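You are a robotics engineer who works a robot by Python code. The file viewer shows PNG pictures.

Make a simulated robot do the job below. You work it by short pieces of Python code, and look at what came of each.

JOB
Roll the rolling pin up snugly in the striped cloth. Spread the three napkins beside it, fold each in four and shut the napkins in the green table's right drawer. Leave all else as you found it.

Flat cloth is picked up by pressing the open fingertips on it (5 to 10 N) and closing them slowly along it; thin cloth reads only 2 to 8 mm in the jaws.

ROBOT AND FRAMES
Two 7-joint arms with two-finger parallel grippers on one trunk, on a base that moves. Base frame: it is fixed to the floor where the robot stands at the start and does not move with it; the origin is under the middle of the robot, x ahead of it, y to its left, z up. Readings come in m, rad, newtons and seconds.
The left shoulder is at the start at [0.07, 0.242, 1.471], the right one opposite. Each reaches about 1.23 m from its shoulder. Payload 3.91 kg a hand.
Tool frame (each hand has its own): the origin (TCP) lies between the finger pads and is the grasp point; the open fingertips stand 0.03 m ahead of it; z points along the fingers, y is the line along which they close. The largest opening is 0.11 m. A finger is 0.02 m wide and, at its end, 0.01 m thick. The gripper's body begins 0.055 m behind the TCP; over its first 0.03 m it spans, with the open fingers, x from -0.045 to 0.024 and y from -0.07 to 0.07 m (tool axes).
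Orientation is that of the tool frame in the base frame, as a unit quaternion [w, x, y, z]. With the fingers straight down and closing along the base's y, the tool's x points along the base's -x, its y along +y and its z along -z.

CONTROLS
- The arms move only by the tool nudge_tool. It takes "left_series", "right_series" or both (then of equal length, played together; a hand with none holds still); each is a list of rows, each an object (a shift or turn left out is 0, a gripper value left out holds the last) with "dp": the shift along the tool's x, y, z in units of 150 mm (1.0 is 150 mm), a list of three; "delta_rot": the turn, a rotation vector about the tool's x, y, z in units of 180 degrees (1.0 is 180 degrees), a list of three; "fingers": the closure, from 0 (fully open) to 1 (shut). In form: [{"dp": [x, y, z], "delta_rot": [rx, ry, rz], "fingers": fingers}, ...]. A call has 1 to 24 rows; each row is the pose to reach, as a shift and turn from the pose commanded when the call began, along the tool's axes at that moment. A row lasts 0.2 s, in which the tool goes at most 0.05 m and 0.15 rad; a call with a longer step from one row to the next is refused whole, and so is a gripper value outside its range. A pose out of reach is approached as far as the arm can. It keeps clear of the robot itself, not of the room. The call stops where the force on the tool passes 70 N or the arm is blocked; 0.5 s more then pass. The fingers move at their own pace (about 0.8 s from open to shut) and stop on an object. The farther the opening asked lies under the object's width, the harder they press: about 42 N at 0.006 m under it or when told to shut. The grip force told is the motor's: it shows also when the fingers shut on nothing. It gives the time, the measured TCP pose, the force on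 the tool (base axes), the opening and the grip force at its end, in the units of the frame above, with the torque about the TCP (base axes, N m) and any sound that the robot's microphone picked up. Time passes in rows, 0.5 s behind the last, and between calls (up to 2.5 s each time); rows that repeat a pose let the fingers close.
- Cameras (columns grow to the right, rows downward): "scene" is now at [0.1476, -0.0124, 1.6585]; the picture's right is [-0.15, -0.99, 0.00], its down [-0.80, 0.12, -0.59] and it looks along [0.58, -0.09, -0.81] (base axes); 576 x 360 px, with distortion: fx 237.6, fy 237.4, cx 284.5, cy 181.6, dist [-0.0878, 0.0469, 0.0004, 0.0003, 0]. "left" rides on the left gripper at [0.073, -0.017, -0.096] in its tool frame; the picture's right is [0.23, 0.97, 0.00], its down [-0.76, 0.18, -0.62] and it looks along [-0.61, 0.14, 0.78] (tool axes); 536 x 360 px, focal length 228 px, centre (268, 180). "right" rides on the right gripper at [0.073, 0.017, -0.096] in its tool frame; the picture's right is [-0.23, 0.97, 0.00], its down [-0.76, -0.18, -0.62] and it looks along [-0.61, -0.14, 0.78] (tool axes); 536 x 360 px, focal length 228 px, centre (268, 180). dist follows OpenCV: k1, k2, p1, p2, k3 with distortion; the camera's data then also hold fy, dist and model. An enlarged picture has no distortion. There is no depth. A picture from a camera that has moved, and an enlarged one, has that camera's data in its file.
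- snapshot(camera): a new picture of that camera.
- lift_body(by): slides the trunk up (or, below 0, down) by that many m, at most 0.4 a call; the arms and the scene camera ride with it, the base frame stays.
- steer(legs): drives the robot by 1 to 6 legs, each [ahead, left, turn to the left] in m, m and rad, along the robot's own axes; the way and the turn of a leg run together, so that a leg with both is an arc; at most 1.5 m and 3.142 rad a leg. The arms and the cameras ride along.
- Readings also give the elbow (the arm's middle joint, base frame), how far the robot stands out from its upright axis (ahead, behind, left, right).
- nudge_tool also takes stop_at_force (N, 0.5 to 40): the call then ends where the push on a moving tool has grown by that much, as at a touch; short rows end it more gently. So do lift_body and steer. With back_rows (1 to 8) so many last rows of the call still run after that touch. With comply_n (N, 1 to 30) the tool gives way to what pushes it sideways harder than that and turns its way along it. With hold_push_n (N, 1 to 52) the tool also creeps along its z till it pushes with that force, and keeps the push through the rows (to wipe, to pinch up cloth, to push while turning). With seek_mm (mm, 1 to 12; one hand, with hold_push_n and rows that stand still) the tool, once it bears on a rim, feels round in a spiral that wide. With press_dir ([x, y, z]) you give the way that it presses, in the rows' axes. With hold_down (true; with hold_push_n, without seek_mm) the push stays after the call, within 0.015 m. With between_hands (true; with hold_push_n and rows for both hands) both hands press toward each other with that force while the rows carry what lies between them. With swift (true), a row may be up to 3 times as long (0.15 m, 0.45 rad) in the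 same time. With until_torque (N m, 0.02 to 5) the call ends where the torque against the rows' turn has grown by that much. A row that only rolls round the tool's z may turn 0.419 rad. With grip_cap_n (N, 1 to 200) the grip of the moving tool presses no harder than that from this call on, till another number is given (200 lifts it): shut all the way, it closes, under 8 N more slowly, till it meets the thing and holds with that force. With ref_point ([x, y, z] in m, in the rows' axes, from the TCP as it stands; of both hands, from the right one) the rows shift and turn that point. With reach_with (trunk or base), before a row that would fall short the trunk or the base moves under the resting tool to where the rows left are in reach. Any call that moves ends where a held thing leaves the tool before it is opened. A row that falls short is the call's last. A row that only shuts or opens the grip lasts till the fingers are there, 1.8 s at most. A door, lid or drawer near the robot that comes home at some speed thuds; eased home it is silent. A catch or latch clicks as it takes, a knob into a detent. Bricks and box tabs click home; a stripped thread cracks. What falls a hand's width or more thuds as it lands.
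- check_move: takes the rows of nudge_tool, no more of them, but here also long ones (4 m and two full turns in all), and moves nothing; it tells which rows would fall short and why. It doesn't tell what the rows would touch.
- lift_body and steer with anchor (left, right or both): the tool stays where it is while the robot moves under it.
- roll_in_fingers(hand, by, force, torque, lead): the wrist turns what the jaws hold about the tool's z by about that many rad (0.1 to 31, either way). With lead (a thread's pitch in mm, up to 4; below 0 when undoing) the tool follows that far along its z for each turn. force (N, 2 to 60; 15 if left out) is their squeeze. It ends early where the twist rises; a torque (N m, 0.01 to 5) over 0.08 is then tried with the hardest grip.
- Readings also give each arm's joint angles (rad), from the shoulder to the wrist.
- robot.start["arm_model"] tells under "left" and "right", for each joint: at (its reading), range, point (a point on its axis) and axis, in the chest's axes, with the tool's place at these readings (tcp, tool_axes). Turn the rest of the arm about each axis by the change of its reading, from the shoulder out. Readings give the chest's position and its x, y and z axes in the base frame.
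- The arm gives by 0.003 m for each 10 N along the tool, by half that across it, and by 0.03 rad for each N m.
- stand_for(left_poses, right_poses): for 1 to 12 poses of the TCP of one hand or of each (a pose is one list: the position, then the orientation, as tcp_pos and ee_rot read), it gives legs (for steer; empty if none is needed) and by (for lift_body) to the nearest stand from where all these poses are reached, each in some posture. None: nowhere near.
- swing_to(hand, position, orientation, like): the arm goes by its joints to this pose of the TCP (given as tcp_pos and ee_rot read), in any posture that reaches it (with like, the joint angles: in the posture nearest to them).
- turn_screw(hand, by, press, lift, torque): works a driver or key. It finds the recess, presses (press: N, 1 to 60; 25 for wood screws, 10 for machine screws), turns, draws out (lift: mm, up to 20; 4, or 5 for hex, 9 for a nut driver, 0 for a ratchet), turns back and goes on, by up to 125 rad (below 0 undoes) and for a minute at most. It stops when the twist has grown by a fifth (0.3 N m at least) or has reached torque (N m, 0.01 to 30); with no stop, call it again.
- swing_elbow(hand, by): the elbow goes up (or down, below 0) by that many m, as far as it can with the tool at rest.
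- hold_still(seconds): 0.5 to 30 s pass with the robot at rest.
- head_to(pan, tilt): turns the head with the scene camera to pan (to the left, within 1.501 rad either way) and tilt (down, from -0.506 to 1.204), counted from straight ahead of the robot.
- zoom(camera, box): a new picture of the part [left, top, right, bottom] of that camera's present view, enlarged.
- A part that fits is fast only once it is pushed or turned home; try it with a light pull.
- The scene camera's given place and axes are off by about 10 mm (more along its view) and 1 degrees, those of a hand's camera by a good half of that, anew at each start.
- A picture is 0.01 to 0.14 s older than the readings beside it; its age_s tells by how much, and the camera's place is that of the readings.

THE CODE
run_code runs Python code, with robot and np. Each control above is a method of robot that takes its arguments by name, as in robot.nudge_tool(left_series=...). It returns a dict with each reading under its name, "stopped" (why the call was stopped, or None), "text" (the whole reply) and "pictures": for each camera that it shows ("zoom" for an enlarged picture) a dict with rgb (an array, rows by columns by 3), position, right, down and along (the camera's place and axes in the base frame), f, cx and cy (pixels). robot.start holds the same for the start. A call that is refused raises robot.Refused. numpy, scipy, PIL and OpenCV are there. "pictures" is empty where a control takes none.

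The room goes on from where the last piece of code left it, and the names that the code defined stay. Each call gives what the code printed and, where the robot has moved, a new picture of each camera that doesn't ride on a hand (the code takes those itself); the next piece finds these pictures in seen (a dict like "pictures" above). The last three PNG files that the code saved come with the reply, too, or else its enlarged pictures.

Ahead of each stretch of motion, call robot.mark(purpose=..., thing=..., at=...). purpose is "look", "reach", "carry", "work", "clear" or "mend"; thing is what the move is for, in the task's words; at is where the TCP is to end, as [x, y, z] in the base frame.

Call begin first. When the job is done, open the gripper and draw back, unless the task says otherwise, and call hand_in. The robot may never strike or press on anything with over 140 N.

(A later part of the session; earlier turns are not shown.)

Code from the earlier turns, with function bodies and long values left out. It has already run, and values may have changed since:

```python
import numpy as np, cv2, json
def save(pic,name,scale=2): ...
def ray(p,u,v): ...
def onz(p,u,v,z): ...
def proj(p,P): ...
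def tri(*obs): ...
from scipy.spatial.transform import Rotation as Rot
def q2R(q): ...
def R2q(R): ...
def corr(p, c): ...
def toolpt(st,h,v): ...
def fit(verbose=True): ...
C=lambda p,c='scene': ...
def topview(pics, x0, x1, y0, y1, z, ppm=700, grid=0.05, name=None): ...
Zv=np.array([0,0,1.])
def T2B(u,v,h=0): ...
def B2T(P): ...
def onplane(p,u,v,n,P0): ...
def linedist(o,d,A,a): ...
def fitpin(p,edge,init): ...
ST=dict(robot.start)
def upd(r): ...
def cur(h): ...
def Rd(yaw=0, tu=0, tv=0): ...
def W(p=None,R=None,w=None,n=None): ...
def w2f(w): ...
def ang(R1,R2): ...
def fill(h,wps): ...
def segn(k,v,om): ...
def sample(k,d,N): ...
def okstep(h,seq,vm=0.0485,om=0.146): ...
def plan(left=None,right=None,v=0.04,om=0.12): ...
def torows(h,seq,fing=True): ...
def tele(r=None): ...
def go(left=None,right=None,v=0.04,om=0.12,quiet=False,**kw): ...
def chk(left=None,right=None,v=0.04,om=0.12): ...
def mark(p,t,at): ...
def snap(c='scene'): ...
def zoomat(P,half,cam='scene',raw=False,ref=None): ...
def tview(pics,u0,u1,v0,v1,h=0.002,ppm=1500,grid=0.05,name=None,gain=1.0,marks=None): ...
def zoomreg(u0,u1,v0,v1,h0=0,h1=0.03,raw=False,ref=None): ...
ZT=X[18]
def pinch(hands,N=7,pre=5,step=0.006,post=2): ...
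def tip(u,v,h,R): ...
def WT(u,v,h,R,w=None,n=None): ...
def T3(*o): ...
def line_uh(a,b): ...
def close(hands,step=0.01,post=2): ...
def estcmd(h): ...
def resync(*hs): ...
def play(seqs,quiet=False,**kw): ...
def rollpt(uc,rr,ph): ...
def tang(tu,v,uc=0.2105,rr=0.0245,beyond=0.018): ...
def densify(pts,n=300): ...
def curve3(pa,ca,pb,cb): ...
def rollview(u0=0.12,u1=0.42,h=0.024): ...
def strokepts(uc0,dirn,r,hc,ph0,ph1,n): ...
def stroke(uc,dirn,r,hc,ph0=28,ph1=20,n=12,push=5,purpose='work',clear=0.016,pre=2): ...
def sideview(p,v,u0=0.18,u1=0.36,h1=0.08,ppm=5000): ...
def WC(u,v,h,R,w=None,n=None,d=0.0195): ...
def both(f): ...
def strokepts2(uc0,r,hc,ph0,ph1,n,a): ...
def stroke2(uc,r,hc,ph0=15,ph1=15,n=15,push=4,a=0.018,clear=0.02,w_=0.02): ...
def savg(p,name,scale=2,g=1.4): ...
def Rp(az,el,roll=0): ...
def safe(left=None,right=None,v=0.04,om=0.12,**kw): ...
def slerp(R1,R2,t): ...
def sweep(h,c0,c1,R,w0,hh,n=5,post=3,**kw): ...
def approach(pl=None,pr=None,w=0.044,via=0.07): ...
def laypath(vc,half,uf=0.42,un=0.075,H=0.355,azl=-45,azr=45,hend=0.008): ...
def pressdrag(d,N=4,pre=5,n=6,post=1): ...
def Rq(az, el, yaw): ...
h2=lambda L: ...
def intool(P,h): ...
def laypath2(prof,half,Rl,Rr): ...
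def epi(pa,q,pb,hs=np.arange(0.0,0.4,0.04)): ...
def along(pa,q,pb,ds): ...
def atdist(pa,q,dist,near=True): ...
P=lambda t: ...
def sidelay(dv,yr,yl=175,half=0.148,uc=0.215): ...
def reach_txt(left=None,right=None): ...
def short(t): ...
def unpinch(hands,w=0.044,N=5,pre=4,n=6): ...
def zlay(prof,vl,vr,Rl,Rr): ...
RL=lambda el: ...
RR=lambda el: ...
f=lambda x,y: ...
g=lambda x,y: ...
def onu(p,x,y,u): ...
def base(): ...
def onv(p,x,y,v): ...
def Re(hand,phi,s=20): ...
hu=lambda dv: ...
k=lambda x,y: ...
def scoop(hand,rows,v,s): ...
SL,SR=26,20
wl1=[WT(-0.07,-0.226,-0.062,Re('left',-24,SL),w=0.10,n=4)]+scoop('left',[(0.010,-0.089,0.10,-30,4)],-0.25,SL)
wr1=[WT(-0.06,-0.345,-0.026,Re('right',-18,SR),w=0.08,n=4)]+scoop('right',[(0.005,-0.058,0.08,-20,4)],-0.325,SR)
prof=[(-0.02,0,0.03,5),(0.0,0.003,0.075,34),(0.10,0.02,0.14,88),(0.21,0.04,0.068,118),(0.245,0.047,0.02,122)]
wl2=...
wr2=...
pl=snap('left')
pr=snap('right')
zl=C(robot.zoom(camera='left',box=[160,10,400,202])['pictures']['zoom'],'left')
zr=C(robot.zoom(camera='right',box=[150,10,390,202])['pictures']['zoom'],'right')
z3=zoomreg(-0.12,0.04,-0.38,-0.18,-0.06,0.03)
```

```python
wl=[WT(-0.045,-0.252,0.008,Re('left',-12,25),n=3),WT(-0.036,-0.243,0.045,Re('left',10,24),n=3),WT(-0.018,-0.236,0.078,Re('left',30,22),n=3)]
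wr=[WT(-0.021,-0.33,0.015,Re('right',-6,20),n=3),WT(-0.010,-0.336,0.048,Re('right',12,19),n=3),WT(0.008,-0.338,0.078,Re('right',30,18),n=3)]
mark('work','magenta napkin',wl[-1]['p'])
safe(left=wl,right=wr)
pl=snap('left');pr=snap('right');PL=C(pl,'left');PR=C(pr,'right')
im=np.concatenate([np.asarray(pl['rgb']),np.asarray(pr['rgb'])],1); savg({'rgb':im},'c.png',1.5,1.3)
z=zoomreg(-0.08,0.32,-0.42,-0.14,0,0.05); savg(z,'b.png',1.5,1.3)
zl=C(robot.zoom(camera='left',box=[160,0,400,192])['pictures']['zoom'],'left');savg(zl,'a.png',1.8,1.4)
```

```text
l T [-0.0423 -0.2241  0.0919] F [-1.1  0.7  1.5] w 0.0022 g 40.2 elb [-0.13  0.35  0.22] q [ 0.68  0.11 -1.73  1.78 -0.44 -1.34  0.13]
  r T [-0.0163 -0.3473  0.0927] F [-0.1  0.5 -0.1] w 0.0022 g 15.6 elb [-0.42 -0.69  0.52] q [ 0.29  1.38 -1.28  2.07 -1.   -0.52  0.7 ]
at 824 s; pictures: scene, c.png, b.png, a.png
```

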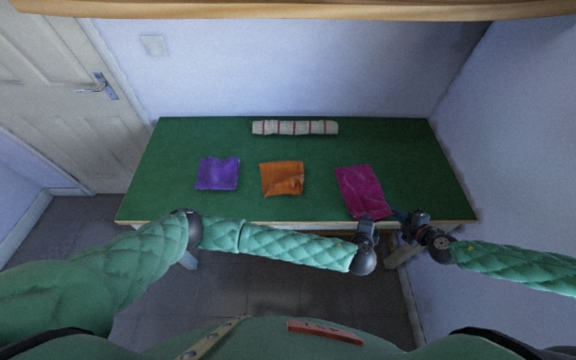

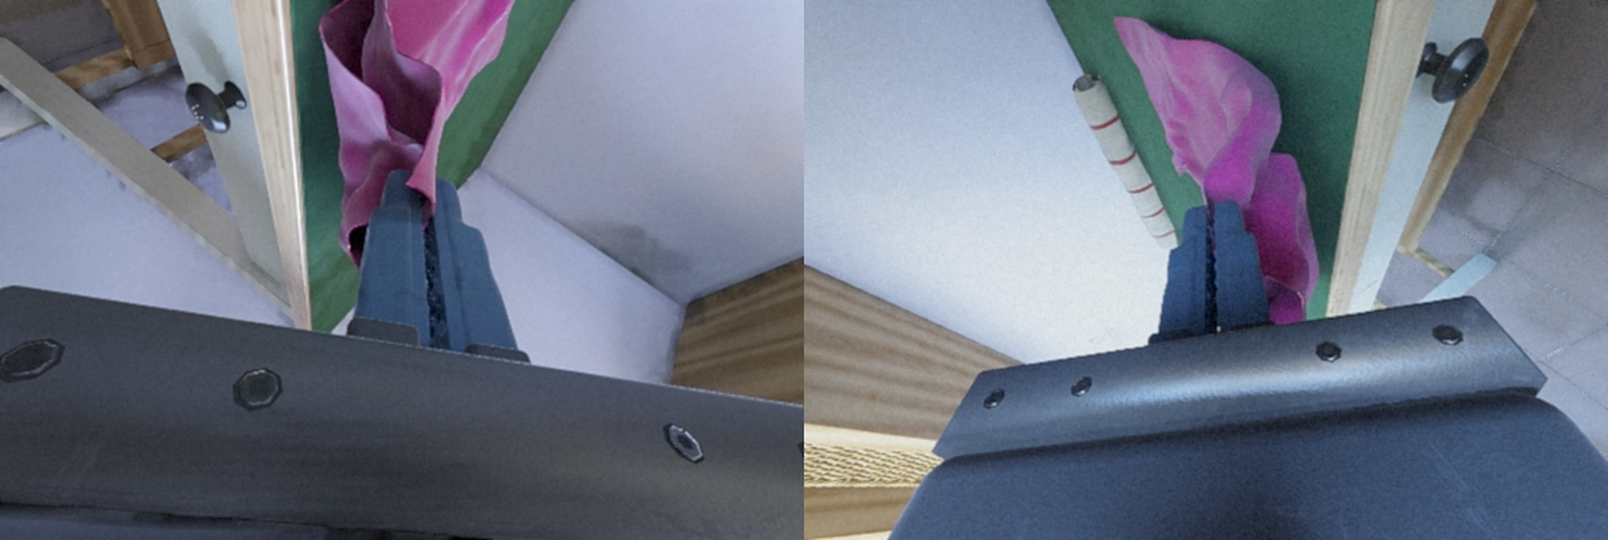

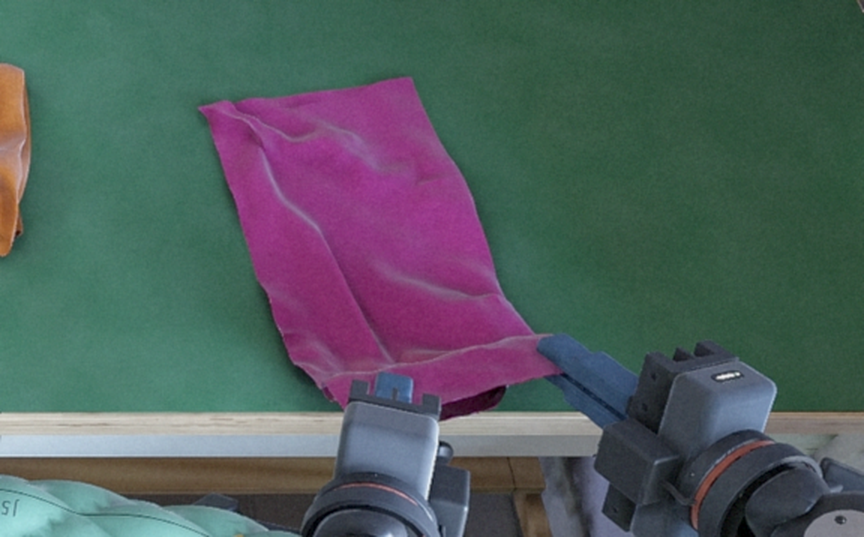

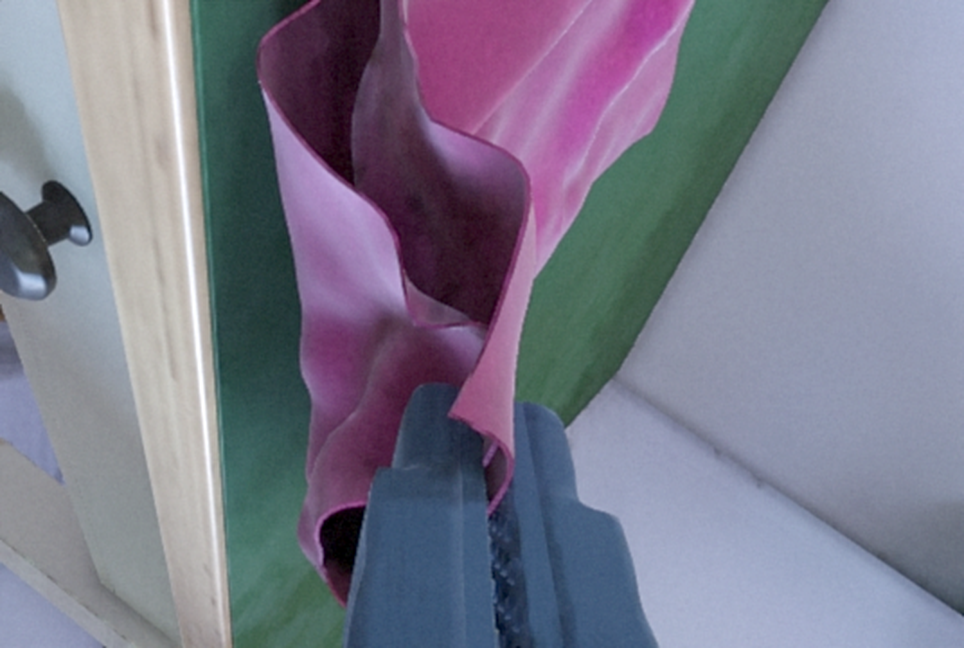

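```python
print(np.round(B2T(onz(z,*f(199,107),ZT+0.006)),3),np.round(B2T(onz(z,*f(412,77),ZT+0.006)),3))
mark('work','magenta napkin',tip(0.258,-0.297,0.034,Re('right',122,20)))
r=upd(robot.swing_elbow(hand='right',by=-0.16));tele(r);resync('right')
prof=[(0.035,-0.222,0.12,56,4),(0.10,-0.208,0.14,84,4),(0.17,-0.195,0.118,106,3),(0.218,-0.186,0.066,118,3),(0.236,-0.182,0.036,122,2)]
wl=[WT(u,v,h,Re('left',p,22),n=n) for u,v,h,p,n in prof];wr=[WT(u+0.022,v-dv,h,Re('right',p,20),n=n) for (u,v,h,p,n),dv in zip(prof,(0.108,0.112,0.113,0.113,0.113))]
safe(left=wl,right=wr)
pl=snap('left');pr=snap('right');PL=C(pl,'left');PR=C(pr,'right')
im=np.concatenate([np.asarray(pl['rgb']),np.asarray(pr['rgb'])],1); savg({'rgb':im},'c.png',1.5,1.3)
z=zoomreg(0.03,0.34,-0.40,-0.12,0,0.05); savg(z,'b.png',1.5,1.3)
```

```text
[ 0.254 -0.162  0.006] [ 0.284 -0.332  0.006]
  l T [-0.0427 -0.2243  0.0917] F [-1.1  0.7  1.7] w 0.0022 g 39.7 elb [-0.13  0.35  0.23] q [ 0.68  0.11 -1.73  1.78 -0.44 -1.33  0.13]
  r T [-0.0161 -0.3467  0.0929] F [-0.3  0.3 -0.1] w 0.0022 g 14.5 elb [-0.6  -0.6   0.36] q [-0.55  0.96 -0.13  2.07  0.12 -0.23 -0.75]
  l T [ 0.2516 -0.1729  0.0613] F [ 2.1 -5.5  2.9] w 0.0022 g 40.0 elb [-0.03  0.23  0.33] q [ 0.9  -0.11 -1.1   0.74  1.41 -1.51 -0.77]
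  r T [ 0.2723 -0.3031  0.061 ] F [-2.   6.3 -0.7] w 0.0022 g 15.5 elb [-0.12 -0.45  0.34] q [ 0.79  0.61 -0.89  1.    1.44 -1.8  -1.23]
at 832 s; pictures: scene, c.png, b.png
```

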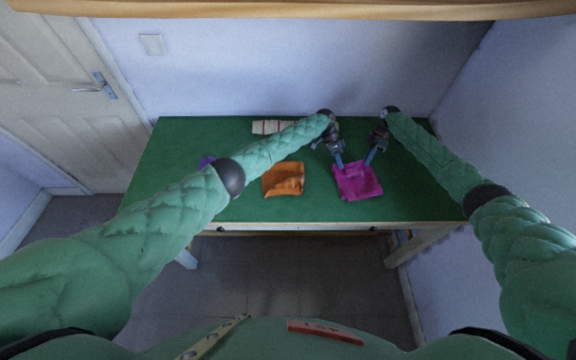

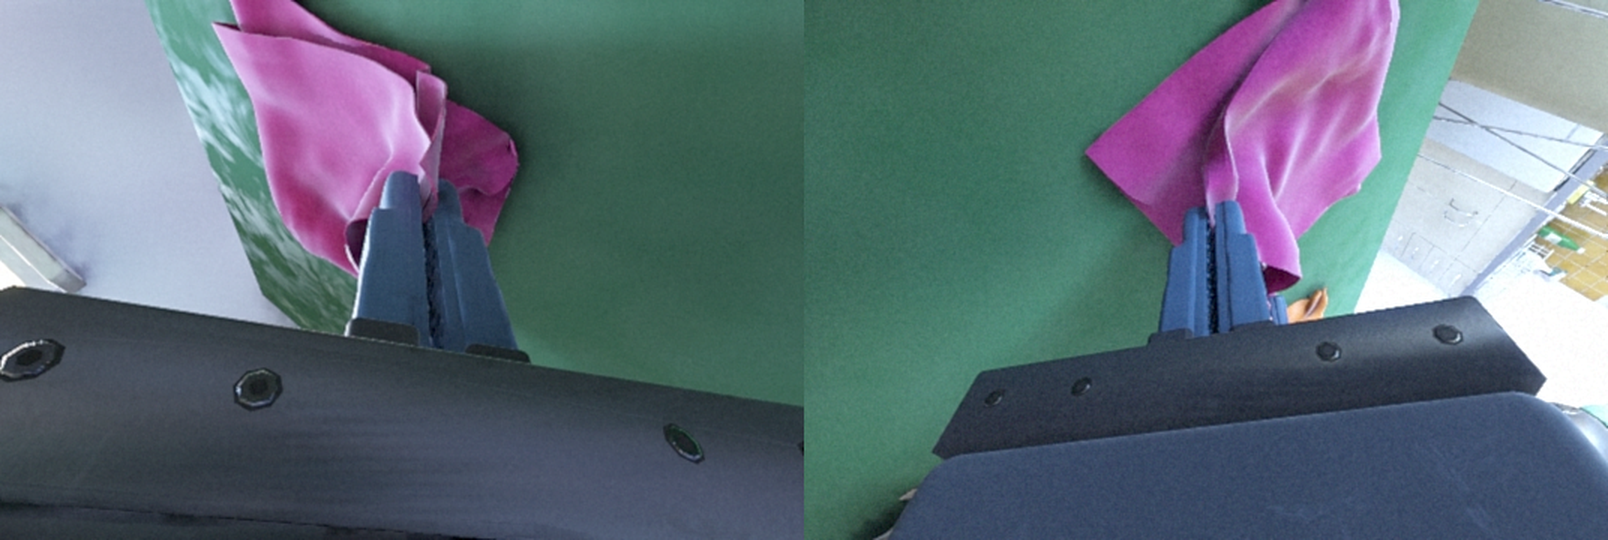

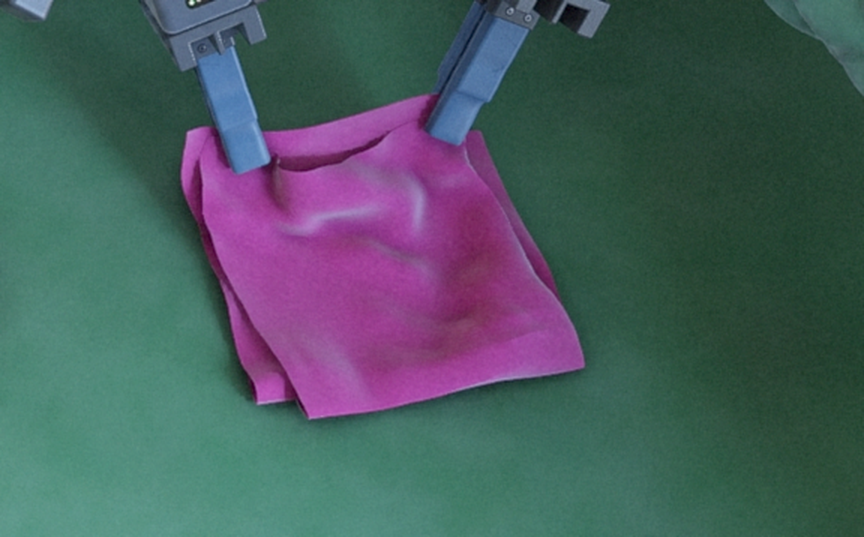

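```python
RLz=Re('left',121,23);RRz=Re('right',122,20)
mark('work','magenta napkin',tip(0.246,-0.186,0.022,RLz))
wl=[WT(0.246,-0.186,0.022,RLz,n=3),WT(0.248,-0.186,0.023,RLz,w=0.016,n=3),WT(0.270,-0.17,0.046,Re('left',114,24),w=0.024,n=3),WT(0.275,-0.10,0.11,Re('left',100,22),w=0.04,n=3)]
wr=[WT(0.269,-0.291,0.021,RRz,n=3),WT(0.271,-0.291,0.022,RRz,w=0.016,n=3),WT(0.297,-0.303,0.045,Re('right',118,20),w=0.024,n=3),WT(0.30,-0.34,0.11,Re('right',104,18),w=0.04,n=3)]
safe(left=wl,right=wr)
z=zoomreg(0.03,0.34,-0.40,-0.12,0,0.05); savg(z,'b.png',1.5,1.3)
s=snap();savg(s,'a.png',2,1.3)
z3=zoomreg(-0.02,0.06,-0.72,0.05,-0.2,0.0); savg(z3,'c.png',2,1.4)
```

```text
l T [ 0.2789 -0.0887  0.1394] F [0.1 1.  1.8] w 0.0403 g 0.1 elb [-0.02  0.37  0.34] q [ 0.92  0.15 -1.16  1.22  1.23 -1.39 -0.64]
  r T [ 0.3061 -0.3487  0.1379] F [ 0.7 -0.1 -0.2] w 0.0403 g 0.0 elb [-0.15 -0.51  0.38] q [ 0.8   0.74 -0.85  1.2   1.38 -1.64 -1.25]
at 840 s; pictures: scene, b.png, a.png, c.png
```

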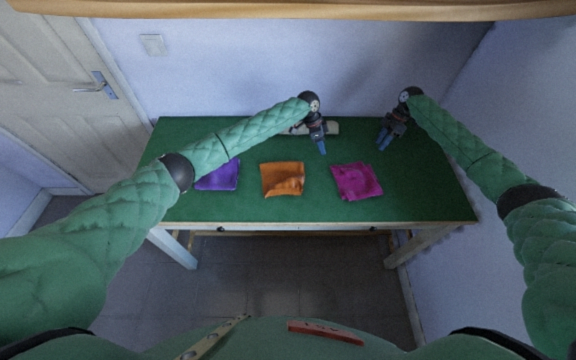

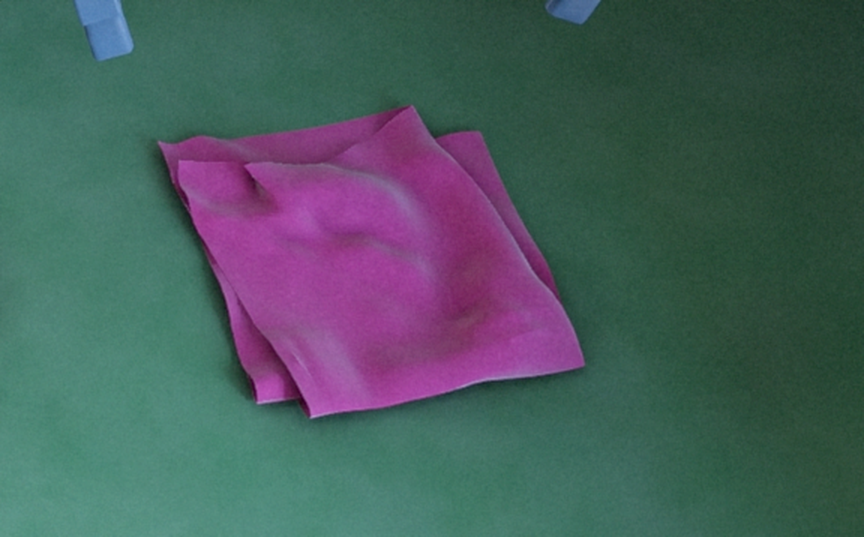

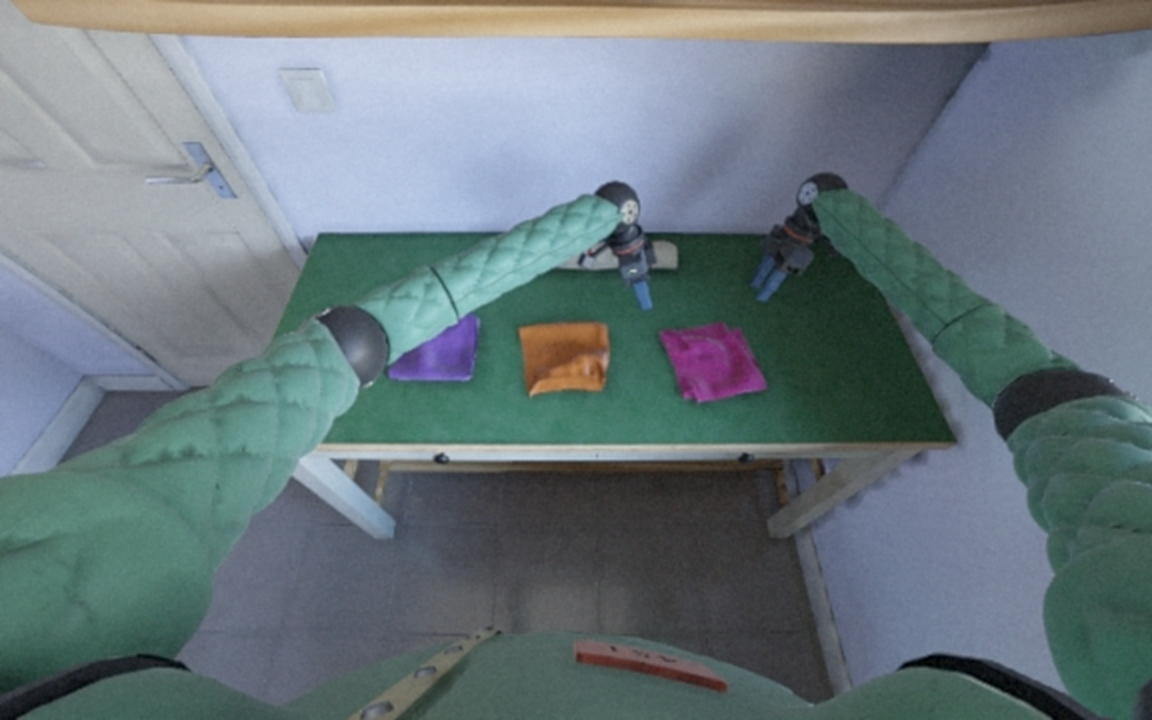

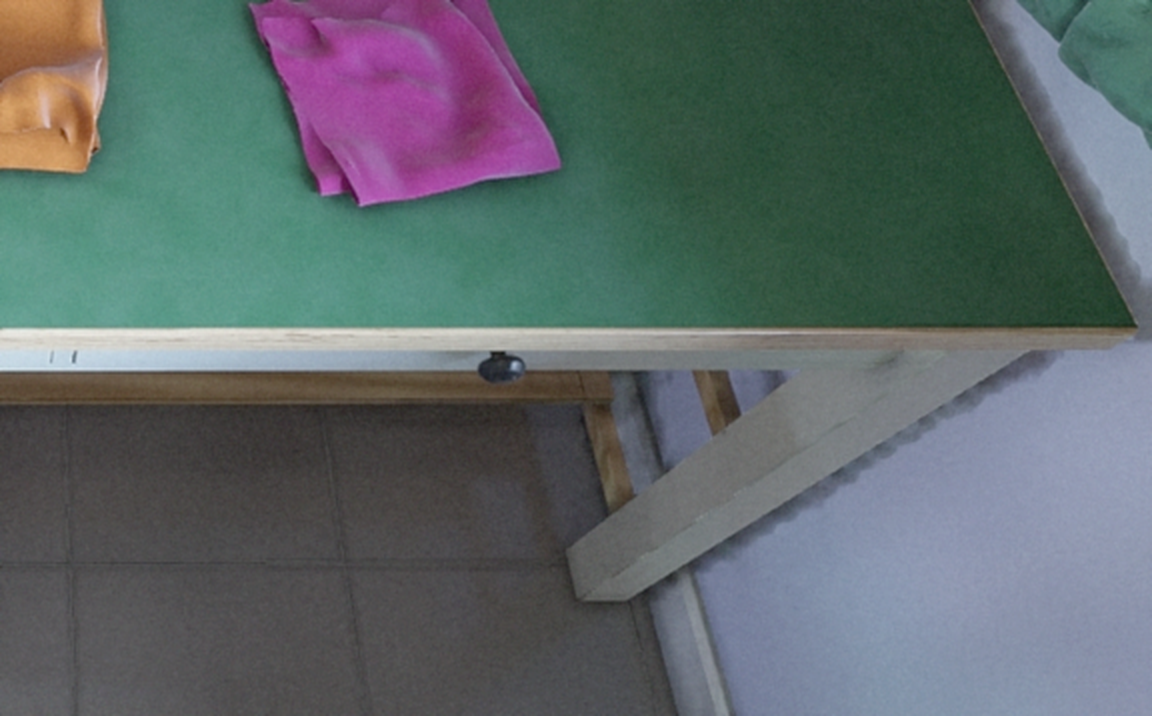

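```python
RK=Re('right',6,8)
wr=[WT(0.13,-0.355,0.125,Re('right',62,16),w=0.05),WT(-0.045,-0.34,0.04,Re('right',26,12),w=0.056),WT(-0.055,-0.328,-0.06,Re('right',10,9)),WT(-0.03,-0.324,-0.097,RK,w=0.056)]
chk(None,wr+[WT(0.032,-0.318,-0.098,RK),WT(-0.28,-0.318,-0.098,RK)])
mark('reach','right drawer',wr[-1]['p'])
safe(right=wr)
pr=snap('right');PR=C(pr,'right')
zr=C(robot.zoom(camera='right',box=[170,60,390,236])['pictures']['zoom'],'right');savg(zr,'a.png',2,1.6)
z3=zoomreg(-0.06,0.05,-0.38,-0.26,-0.13,-0.07); savg(z3,'b.png',2,1.4)
```

```text
35 rows; every row is in reach
  l T [ 0.2789 -0.0889  0.139 ] F [-0.1  1.1  1.9] w 0.0403 g 0.1 elb [-0.02  0.36  0.34] q [ 0.92  0.14 -1.16  1.2   1.23 -1.38 -0.65]
  r T [-0.06   -0.329  -0.0941] F [ 0.2  0.5 -0.1] w 0.0569 g 0.0 elb [-0.55 -0.55  0.28] q [-0.3   0.84 -0.68  1.61 -1.88 -0.74  1.03]
at 845 s; pictures: scene, a.png, b.png
```

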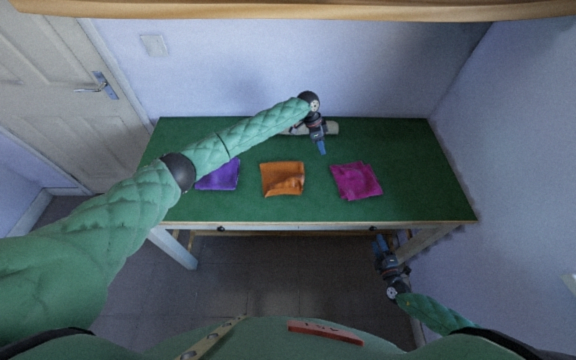

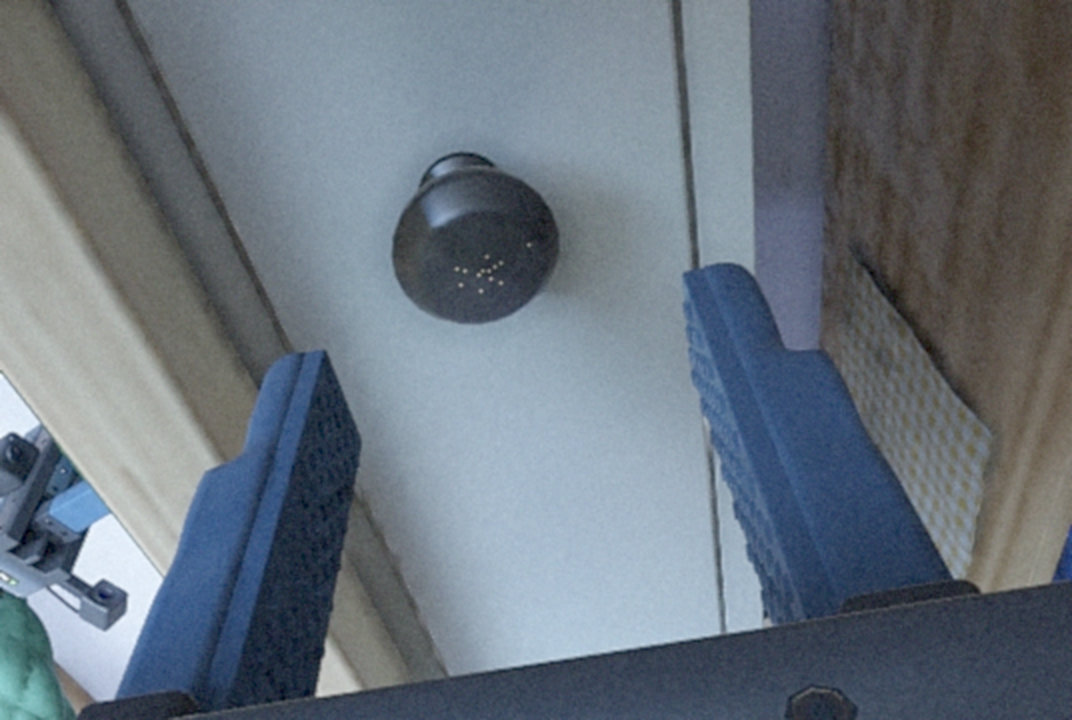

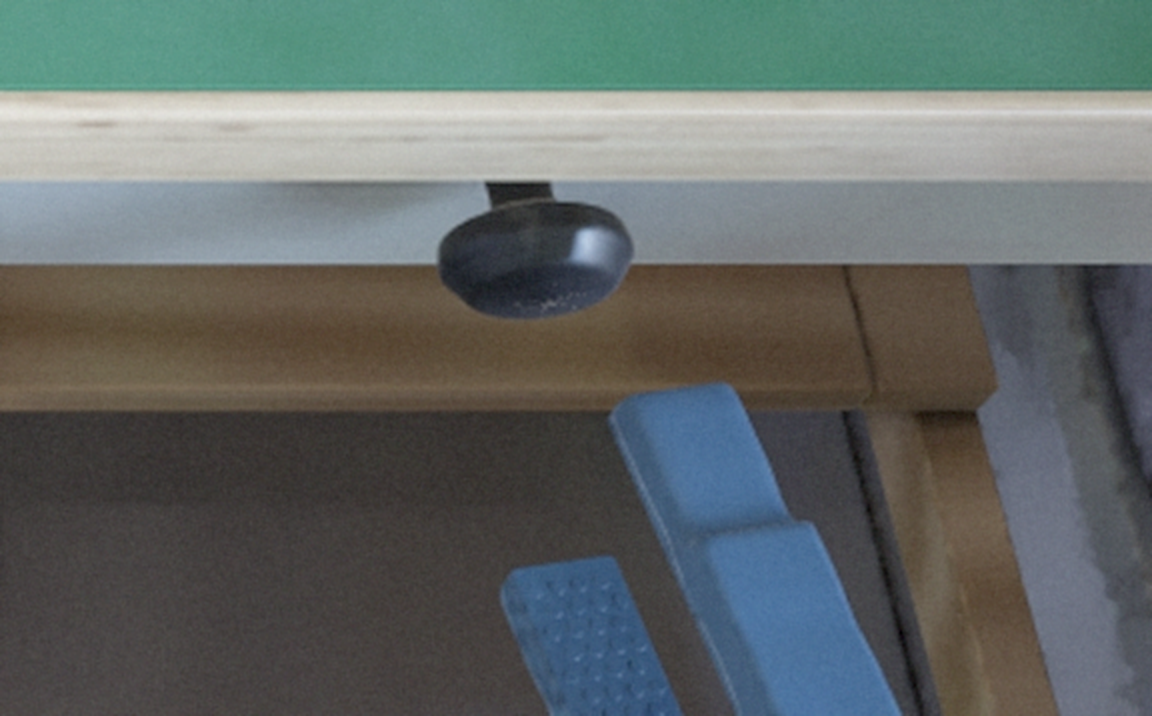

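```python
KN,e=T3((zr,*k(476,244)),(z3,*k(536,260)));print(KN,e)
d=np.linalg.norm(T2B(*KN)-z3['position']);print('dia',(634-438)/2/z3['f']*((T2B(*KN)-z3['position'])@z3['along']))
print('root',onv(zr,*k(460,182),KN[1]))
print('front top gap',onu(zr,*k(200,170),0.04),'bottom gap',onu(zr,*k(685,130),0.04),'apron bottom',onu(zr,*k(752,130),0.04))
print('lower tip',T3((zr,*k(686,272)),(z3,*k(612,560))), np.round(B2T(toolpt(ST,'right',[0.01,0.0285,0.03])),4))
```

```text
[ 0.0122 -0.3207 -0.0965] [0.0009, 0.0009]
dia 0.035957090434821176
root [ 0.04  -0.321 -0.096]
front top gap [ 0.04  -0.34  -0.044] bottom gap [ 0.04  -0.317 -0.146] apron bottom [ 0.04  -0.313 -0.161]
lower tip (array([-0.0337, -0.3342, -0.1268]), [0.0006, 0.0006]) [-0.0322 -0.3349 -0.1258]
at 845 s; pictures: none, as the robot has not moved
```

```python
mark('reach','right drawer',tip(0.03,-0.3185,-0.098,RK))
go(right=[WT(0.03,-0.3185,-0.098,RK,n=4),W(w=0.042,n=1),W(w=0.0,n=3),W(n=2)])
mark('work','right drawer',tip(0.01,-0.3185,-0.098,RK))
go(right=[WT(0.008,-0.3185,-0.098,RK,n=4)],stop_at_force=40)
pr=snap('right');savg(pr,'a.png',1.5,1.5)
```

```text
l T [ 0.2788 -0.0888  0.1391] F [-0.   1.2  1.5] w 0.0403 g 0.1 elb [-0.02  0.36  0.34] q [ 0.92  0.14 -1.16  1.2   1.23 -1.38 -0.65]
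  r T [ 0.0011 -0.3233 -0.0943] F [-1.   3.3  6.1] w 0.0346 g 41.4 elb [-0.52 -0.53  0.26] q [-0.2   0.8  -0.69  1.55 -1.88 -0.69  1.04]
  l T [ 0.278  -0.0891  0.1396] F [0.1 1.  1.8] w 0.0403 g 0.1 elb [-0.02  0.37  0.34] q [ 0.92  0.14 -1.16  1.21  1.23 -1.38 -0.65]
  r T [-0.0226 -0.3234 -0.0943] F [ 1.6  0.3 -0.3] w 0.0346 g 41.6 elb [-0.53 -0.54  0.27] q [-0.24  0.81 -0.69  1.57 -1.88 -0.72  1.03]
at 850 s; pictures: scene, a.png
```

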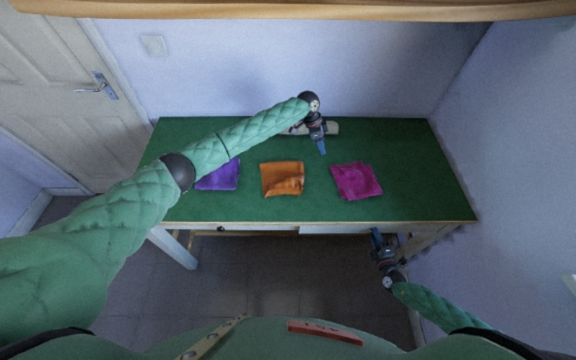

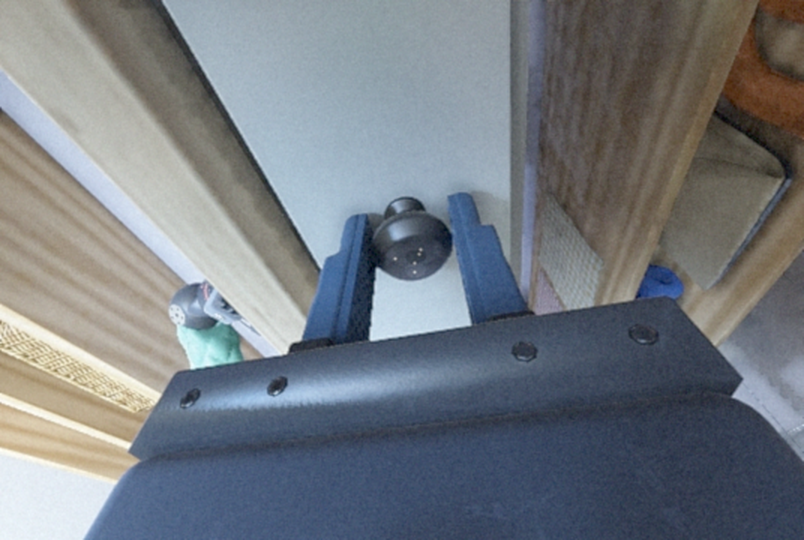

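```python
mark('work','right drawer',tip(-0.21,-0.3185,-0.098,RK))
safe(right=[WT(-0.005,-0.3185,-0.098,RK,n=1),WT(-0.17,-0.3185,-0.098,RK,n=7),WT(-0.21,-0.3185,-0.098,RK,n=3)],comply_n=8)
s=snap();savg(s,'a.png',2,1.3)
z3=zoomreg(-0.26,0.05,-0.68,0.03,-0.15,-0.03); savg(z3,'b.png',2,1.4)
```

```text
l T [ 0.2786 -0.089   0.1392] F [-0.   1.3  1.8] w 0.0403 g 0.0 elb [-0.02  0.36  0.34] q [ 0.92  0.14 -1.16  1.2   1.23 -1.38 -0.65]
  r T [-0.2388 -0.3232 -0.0944] F [ 2.4 -1.3 -0.1] w 0.0342 g 41.5 elb [-0.62 -0.57  0.33] q [-0.52  0.9  -0.74  1.67 -1.97 -1.01  1.04]
at 852 s; pictures: scene, a.png, b.png
```

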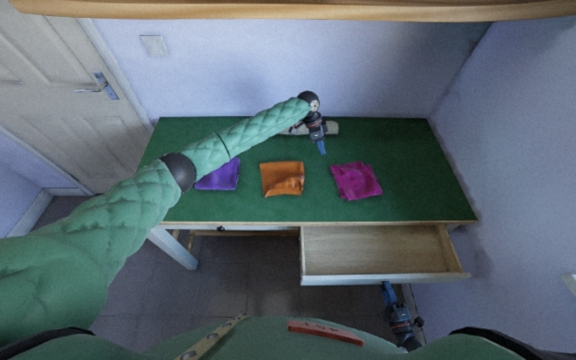

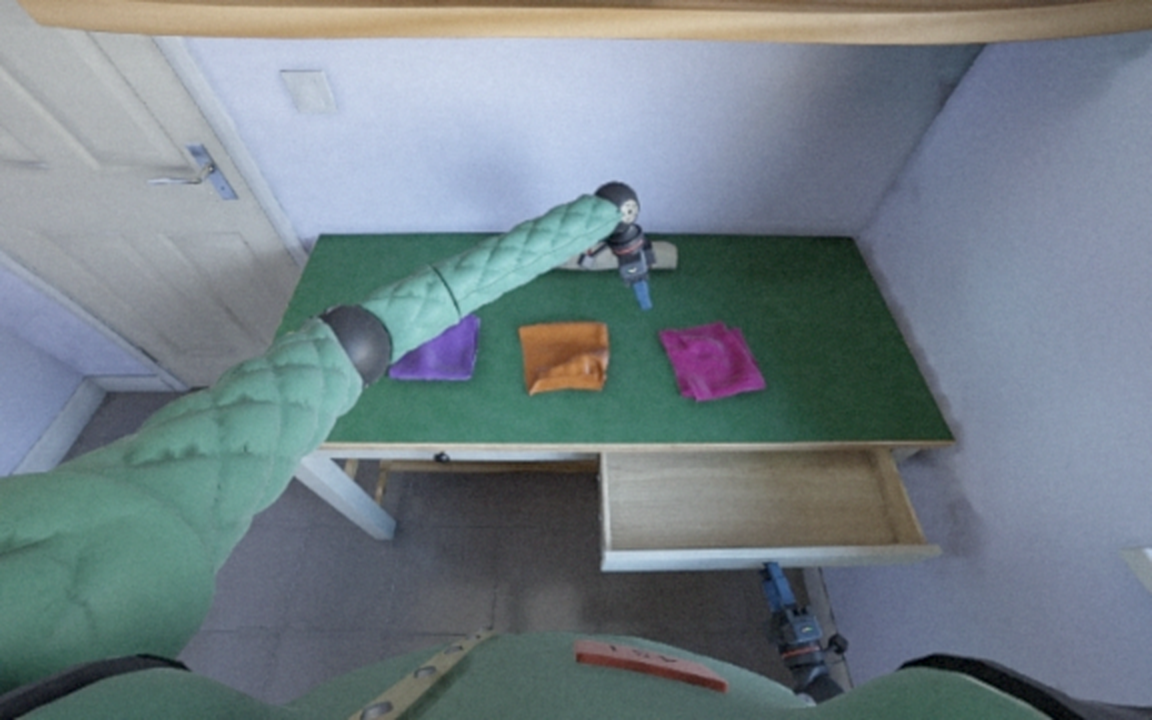

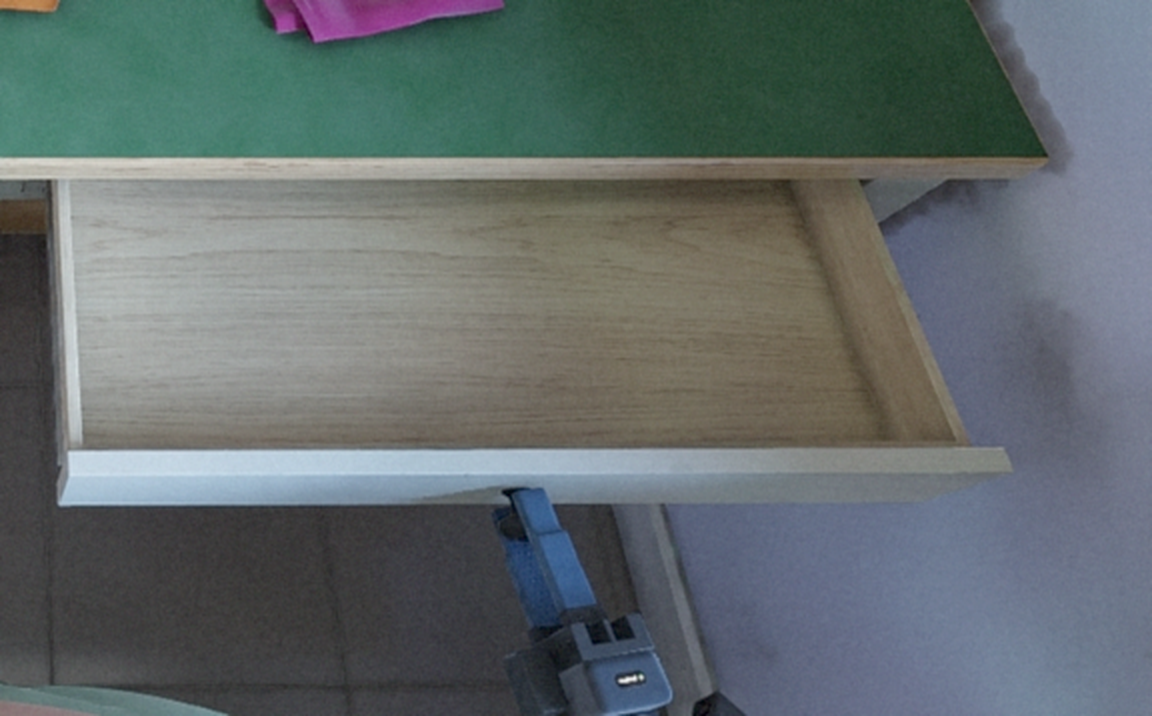

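```python
for nm,xy,h in [('front inner top L',(70,451),-0.045),('front outer top L',(66,476),-0.045),('front inner top R',(1003,448),-0.045),('front outer top R',(1012,471),-0.045)]:
    print(nm,np.round(B2T(onz(z3,*k(*xy),ZT+h)),3))
for h in(-0.05,-0.06,-0.07): print(h,'L wall top inner',np.round(B2T(onz(z3,*k(82,440),ZT+h)),3),np.round(B2T(onz(z3,*k(68,185),ZT+h)),3),'R wall top inner',np.round(B2T(onz(z3,*k(957,442),ZT+h)),3),'outer',np.round(B2T(onz(z3,*k(969,442),ZT+h)),3))
for h in(-0.125,-0.135,-0.145): print(h,'R floor joint',np.round(B2T(onz(z3,*k(793,183),ZT+h)),3),np.round(B2T(onz(z3,*k(890,440),ZT+h)),3))
zz=zoomreg(-0.24,0.02,-0.66,-0.5,-0.15,-0.03); savg(zz,'a.png',2,1.4)
zy=zoomreg(-0.24,0.02,-0.12,0.02,-0.15,-0.03); savg(zy,'b.png',2,1.4)
```

```text
front inner top L [-0.188 -0.009 -0.045]
front outer top L [-0.203 -0.006 -0.045]
front inner top R [-0.188 -0.631 -0.045]
front outer top R [-0.202 -0.631 -0.045]
-0.05 L wall top inner [-0.18  -0.018 -0.05 ] [ 0.002 -0.017 -0.05 ] R wall top inner [-0.183 -0.606 -0.05 ] outer [-0.183 -0.614 -0.05 ]
-0.06 L wall top inner [-0.178 -0.019 -0.06 ] [ 0.007 -0.018 -0.06 ] R wall top inner [-0.181 -0.613 -0.06 ] outer [-0.181 -0.622 -0.06 ]
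-0.07 L wall top inner [-0.175 -0.02  -0.07 ] [ 0.011 -0.019 -0.07 ] R wall top inner [-0.178 -0.621 -0.07 ] outer [-0.178 -0.629 -0.07 ]
-0.125 R floor joint [ 0.036 -0.617 -0.125] [-0.165 -0.614 -0.125]
-0.135 R floor joint [ 0.04  -0.624 -0.135] [-0.162 -0.621 -0.135]
-0.145 R floor joint [ 0.044 -0.631 -0.145] [-0.16  -0.628 -0.145]
at 852 s; pictures: a.png, b.png
```

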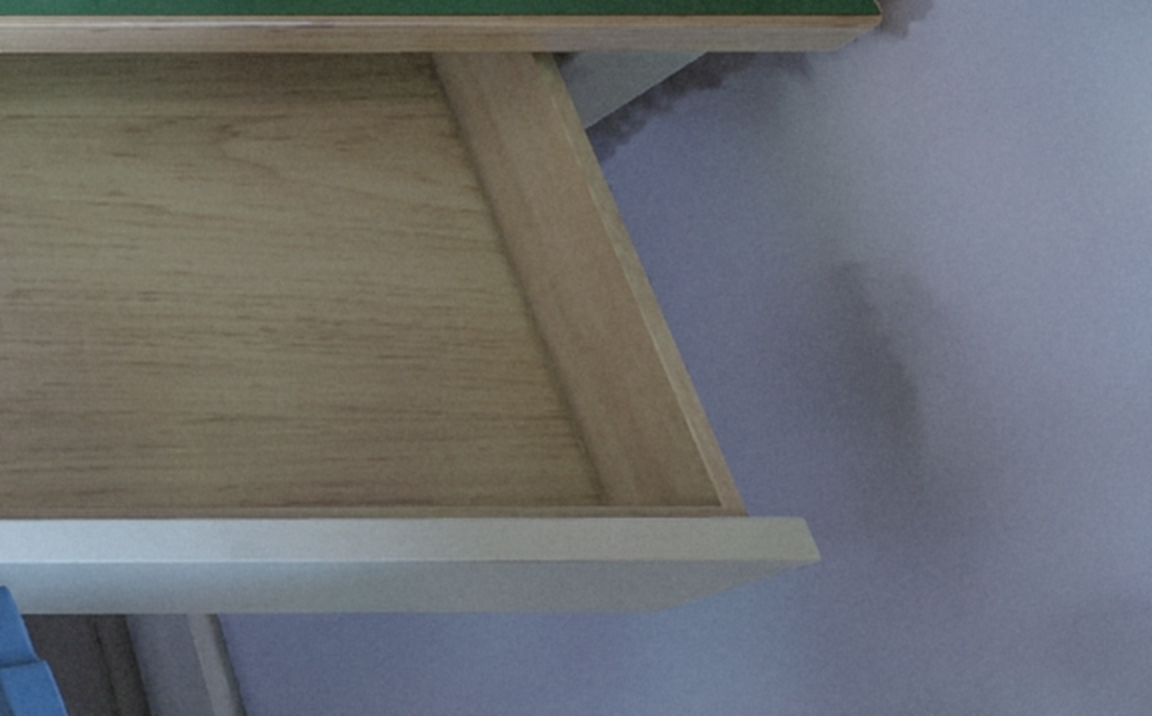

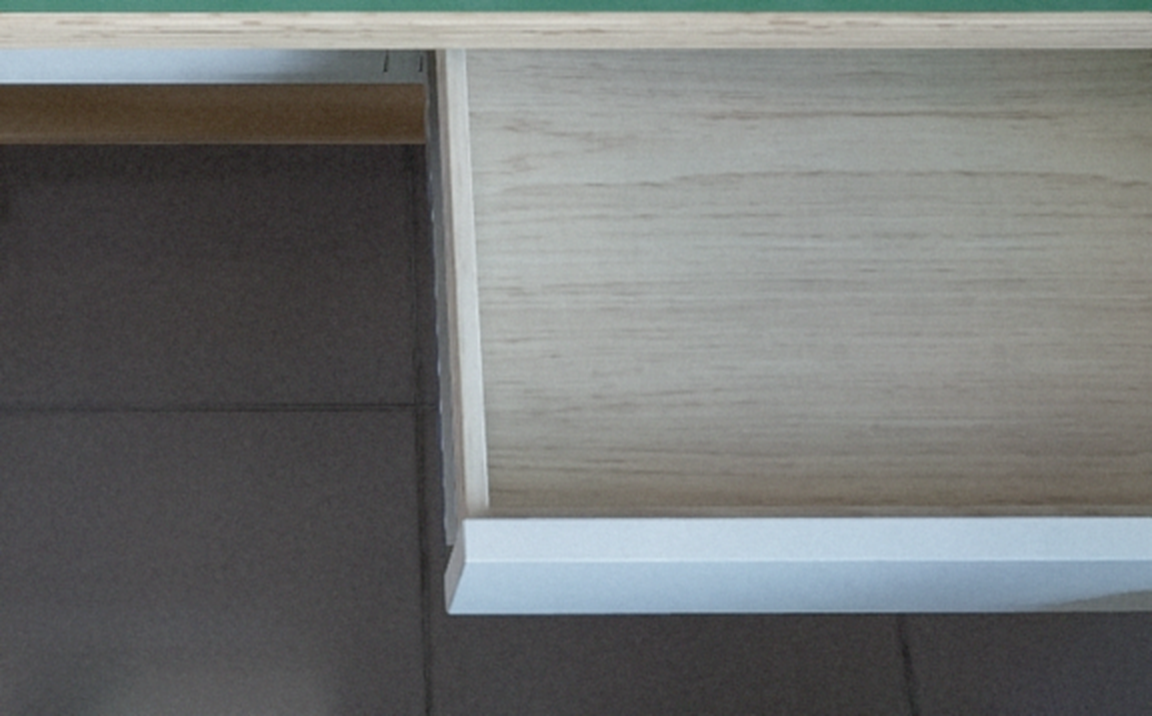

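```python
mark('work','right drawer',tip(-0.31,-0.3185,-0.098,RK))
safe(right=[WT(-0.31,-0.3185,-0.098,RK,n=5)],stop_at_force=14)
print(np.round(B2T(toolpt(ST,'right',[0,0,0.03])),4))
z=zoomreg(0.05,0.33,-0.40,-0.13,0,0.03)
tview([z],0.04,0.34,-0.42,-0.12,h=0.012,ppm=2600,grid=0.02,name='a.png',gain=1.4)
s=snap();savg(s,'b.png',2,1.3)
```

```text
l T [ 0.2788 -0.0888  0.1393] F [0.1 1.2 1.7] w 0.0403 g 0.1 elb [-0.02  0.36  0.34] q [ 0.93  0.14 -1.16  1.2   1.23 -1.38 -0.65]
  r T [-0.3387 -0.3232 -0.0942] F [ 3.4 -0.3 -5.1] w 0.0346 g 42.3 elb [-0.66 -0.57  0.35] q [-0.64  0.91 -0.78  1.67 -2.02 -1.14  1.04]
[-0.3092 -0.319  -0.0969]
at 857 s; pictures: scene, a.png, b.png
```

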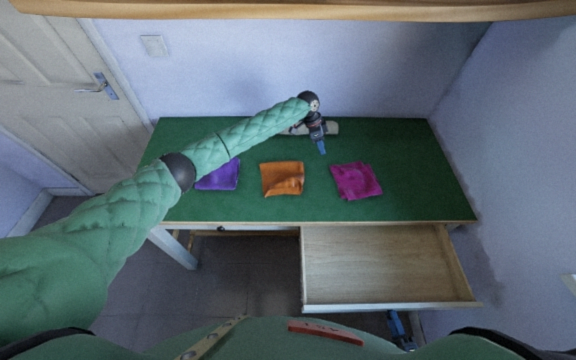

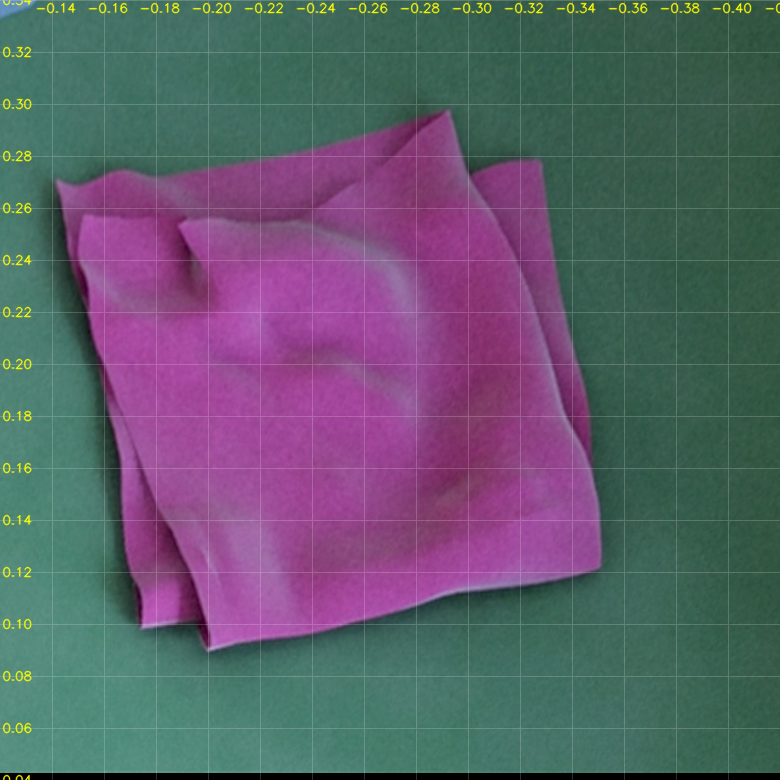

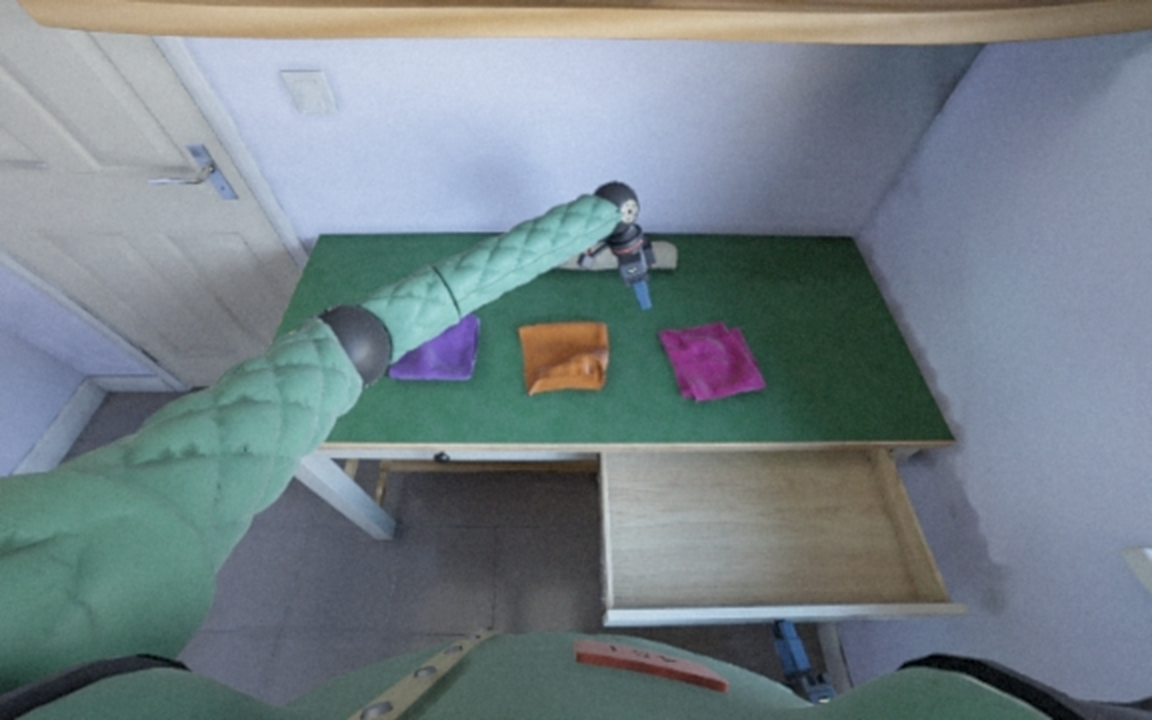

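```python
S=C(s)
for v in(-0.70,-0.72,-0.742): print('sill',onv(S,1123/2,549/2,v),onv(S,1150/2,590/2,v))
def Rey(hand,phi,s_,yaw): return Rot.from_rotvec(np.radians(yaw)*Zv).as_matrix()@Re(hand,phi,s_)
RLg=Rey('left',90,15,11);RRg=Rey('right',90,12,11)
wl0=[WT(0.27,-0.11,0.115,Re('left',99,21),n=4),WT(0.25,-0.12,0.115,Re('left',97,20),n=4),WT(0.21,-0.15,0.115,Rey('left',95,18,4),w=0.05,n=6),WT(0.13,-0.205,0.09,Rey('left',91,16,10),n=8),WT(0.111,-0.215,0.045,RLg,n=3)]
wr0=[WT(-0.348,-0.325,-0.098,RK,w=0.056,n=4),WT(-0.35,-0.345,-0.01,Re('right',14,9),n=4),WT(-0.22,-0.37,0.08,Rey('right',42,10,3),w=0.05,n=6),WT(0.09,-0.345,0.10,Rey('right',84,12,10),n=8),WT(0.135,-0.329,0.045,RRg,n=3)]
chk(wl0,wr0)
def lay(vl,vr,sl=20,sr=6):
    prof=[(-0.04,0.06),(-0.06,0.02),(-0.14,-0.055),(-0.235,-0.116)]
    return [WT(u,vl,h,Re('left',90,sl)) for u,h in prof],[WT(u,vr,h,Re('right',90,sr)) for u,h in prof]
for vl,vr in((-0.464,-0.58),(-0.27,-0.385),(-0.075,-0.185)):
    a,b=lay(vl,vr)
    print(vl,reach_txt(wl0+[WT(0.12,-0.215,0.008,RLg),WT(0.12,-0.25,0.19,RLg),WT(-0.04,vl,0.185,Re('left',90,20))]+a,wr0+[WT(0.145,-0.329,0.008,RRg),WT(0.145,-0.364,0.19,RRg),WT(-0.04,vr,0.185,Re('right',90,6))]+b)[:400])
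```

```text
sill [-0.238 -0.7    0.178] [-0.285 -0.7    0.172]
sill [-0.234 -0.72   0.16 ] [-0.283 -0.72   0.155]
sill [-0.23  -0.742  0.141] [-0.28  -0.742  0.136]
29 rows; every row is in reach
-0.464 left hand would fall short: row 20, 21, 22, 23, 24 (row 20: the arm would meet the robot's body; short by 0.021 m and 0.0 rad; no clear posture reaches the last pose from here; it does with the base 0.0 m ahead and -0.1 to the left; with reach_with the robot looks for a place from which the rows are in reach)
-0.27 every row is in reach
-0.075 every row is in reach
at 857 s; pictures: scene
```

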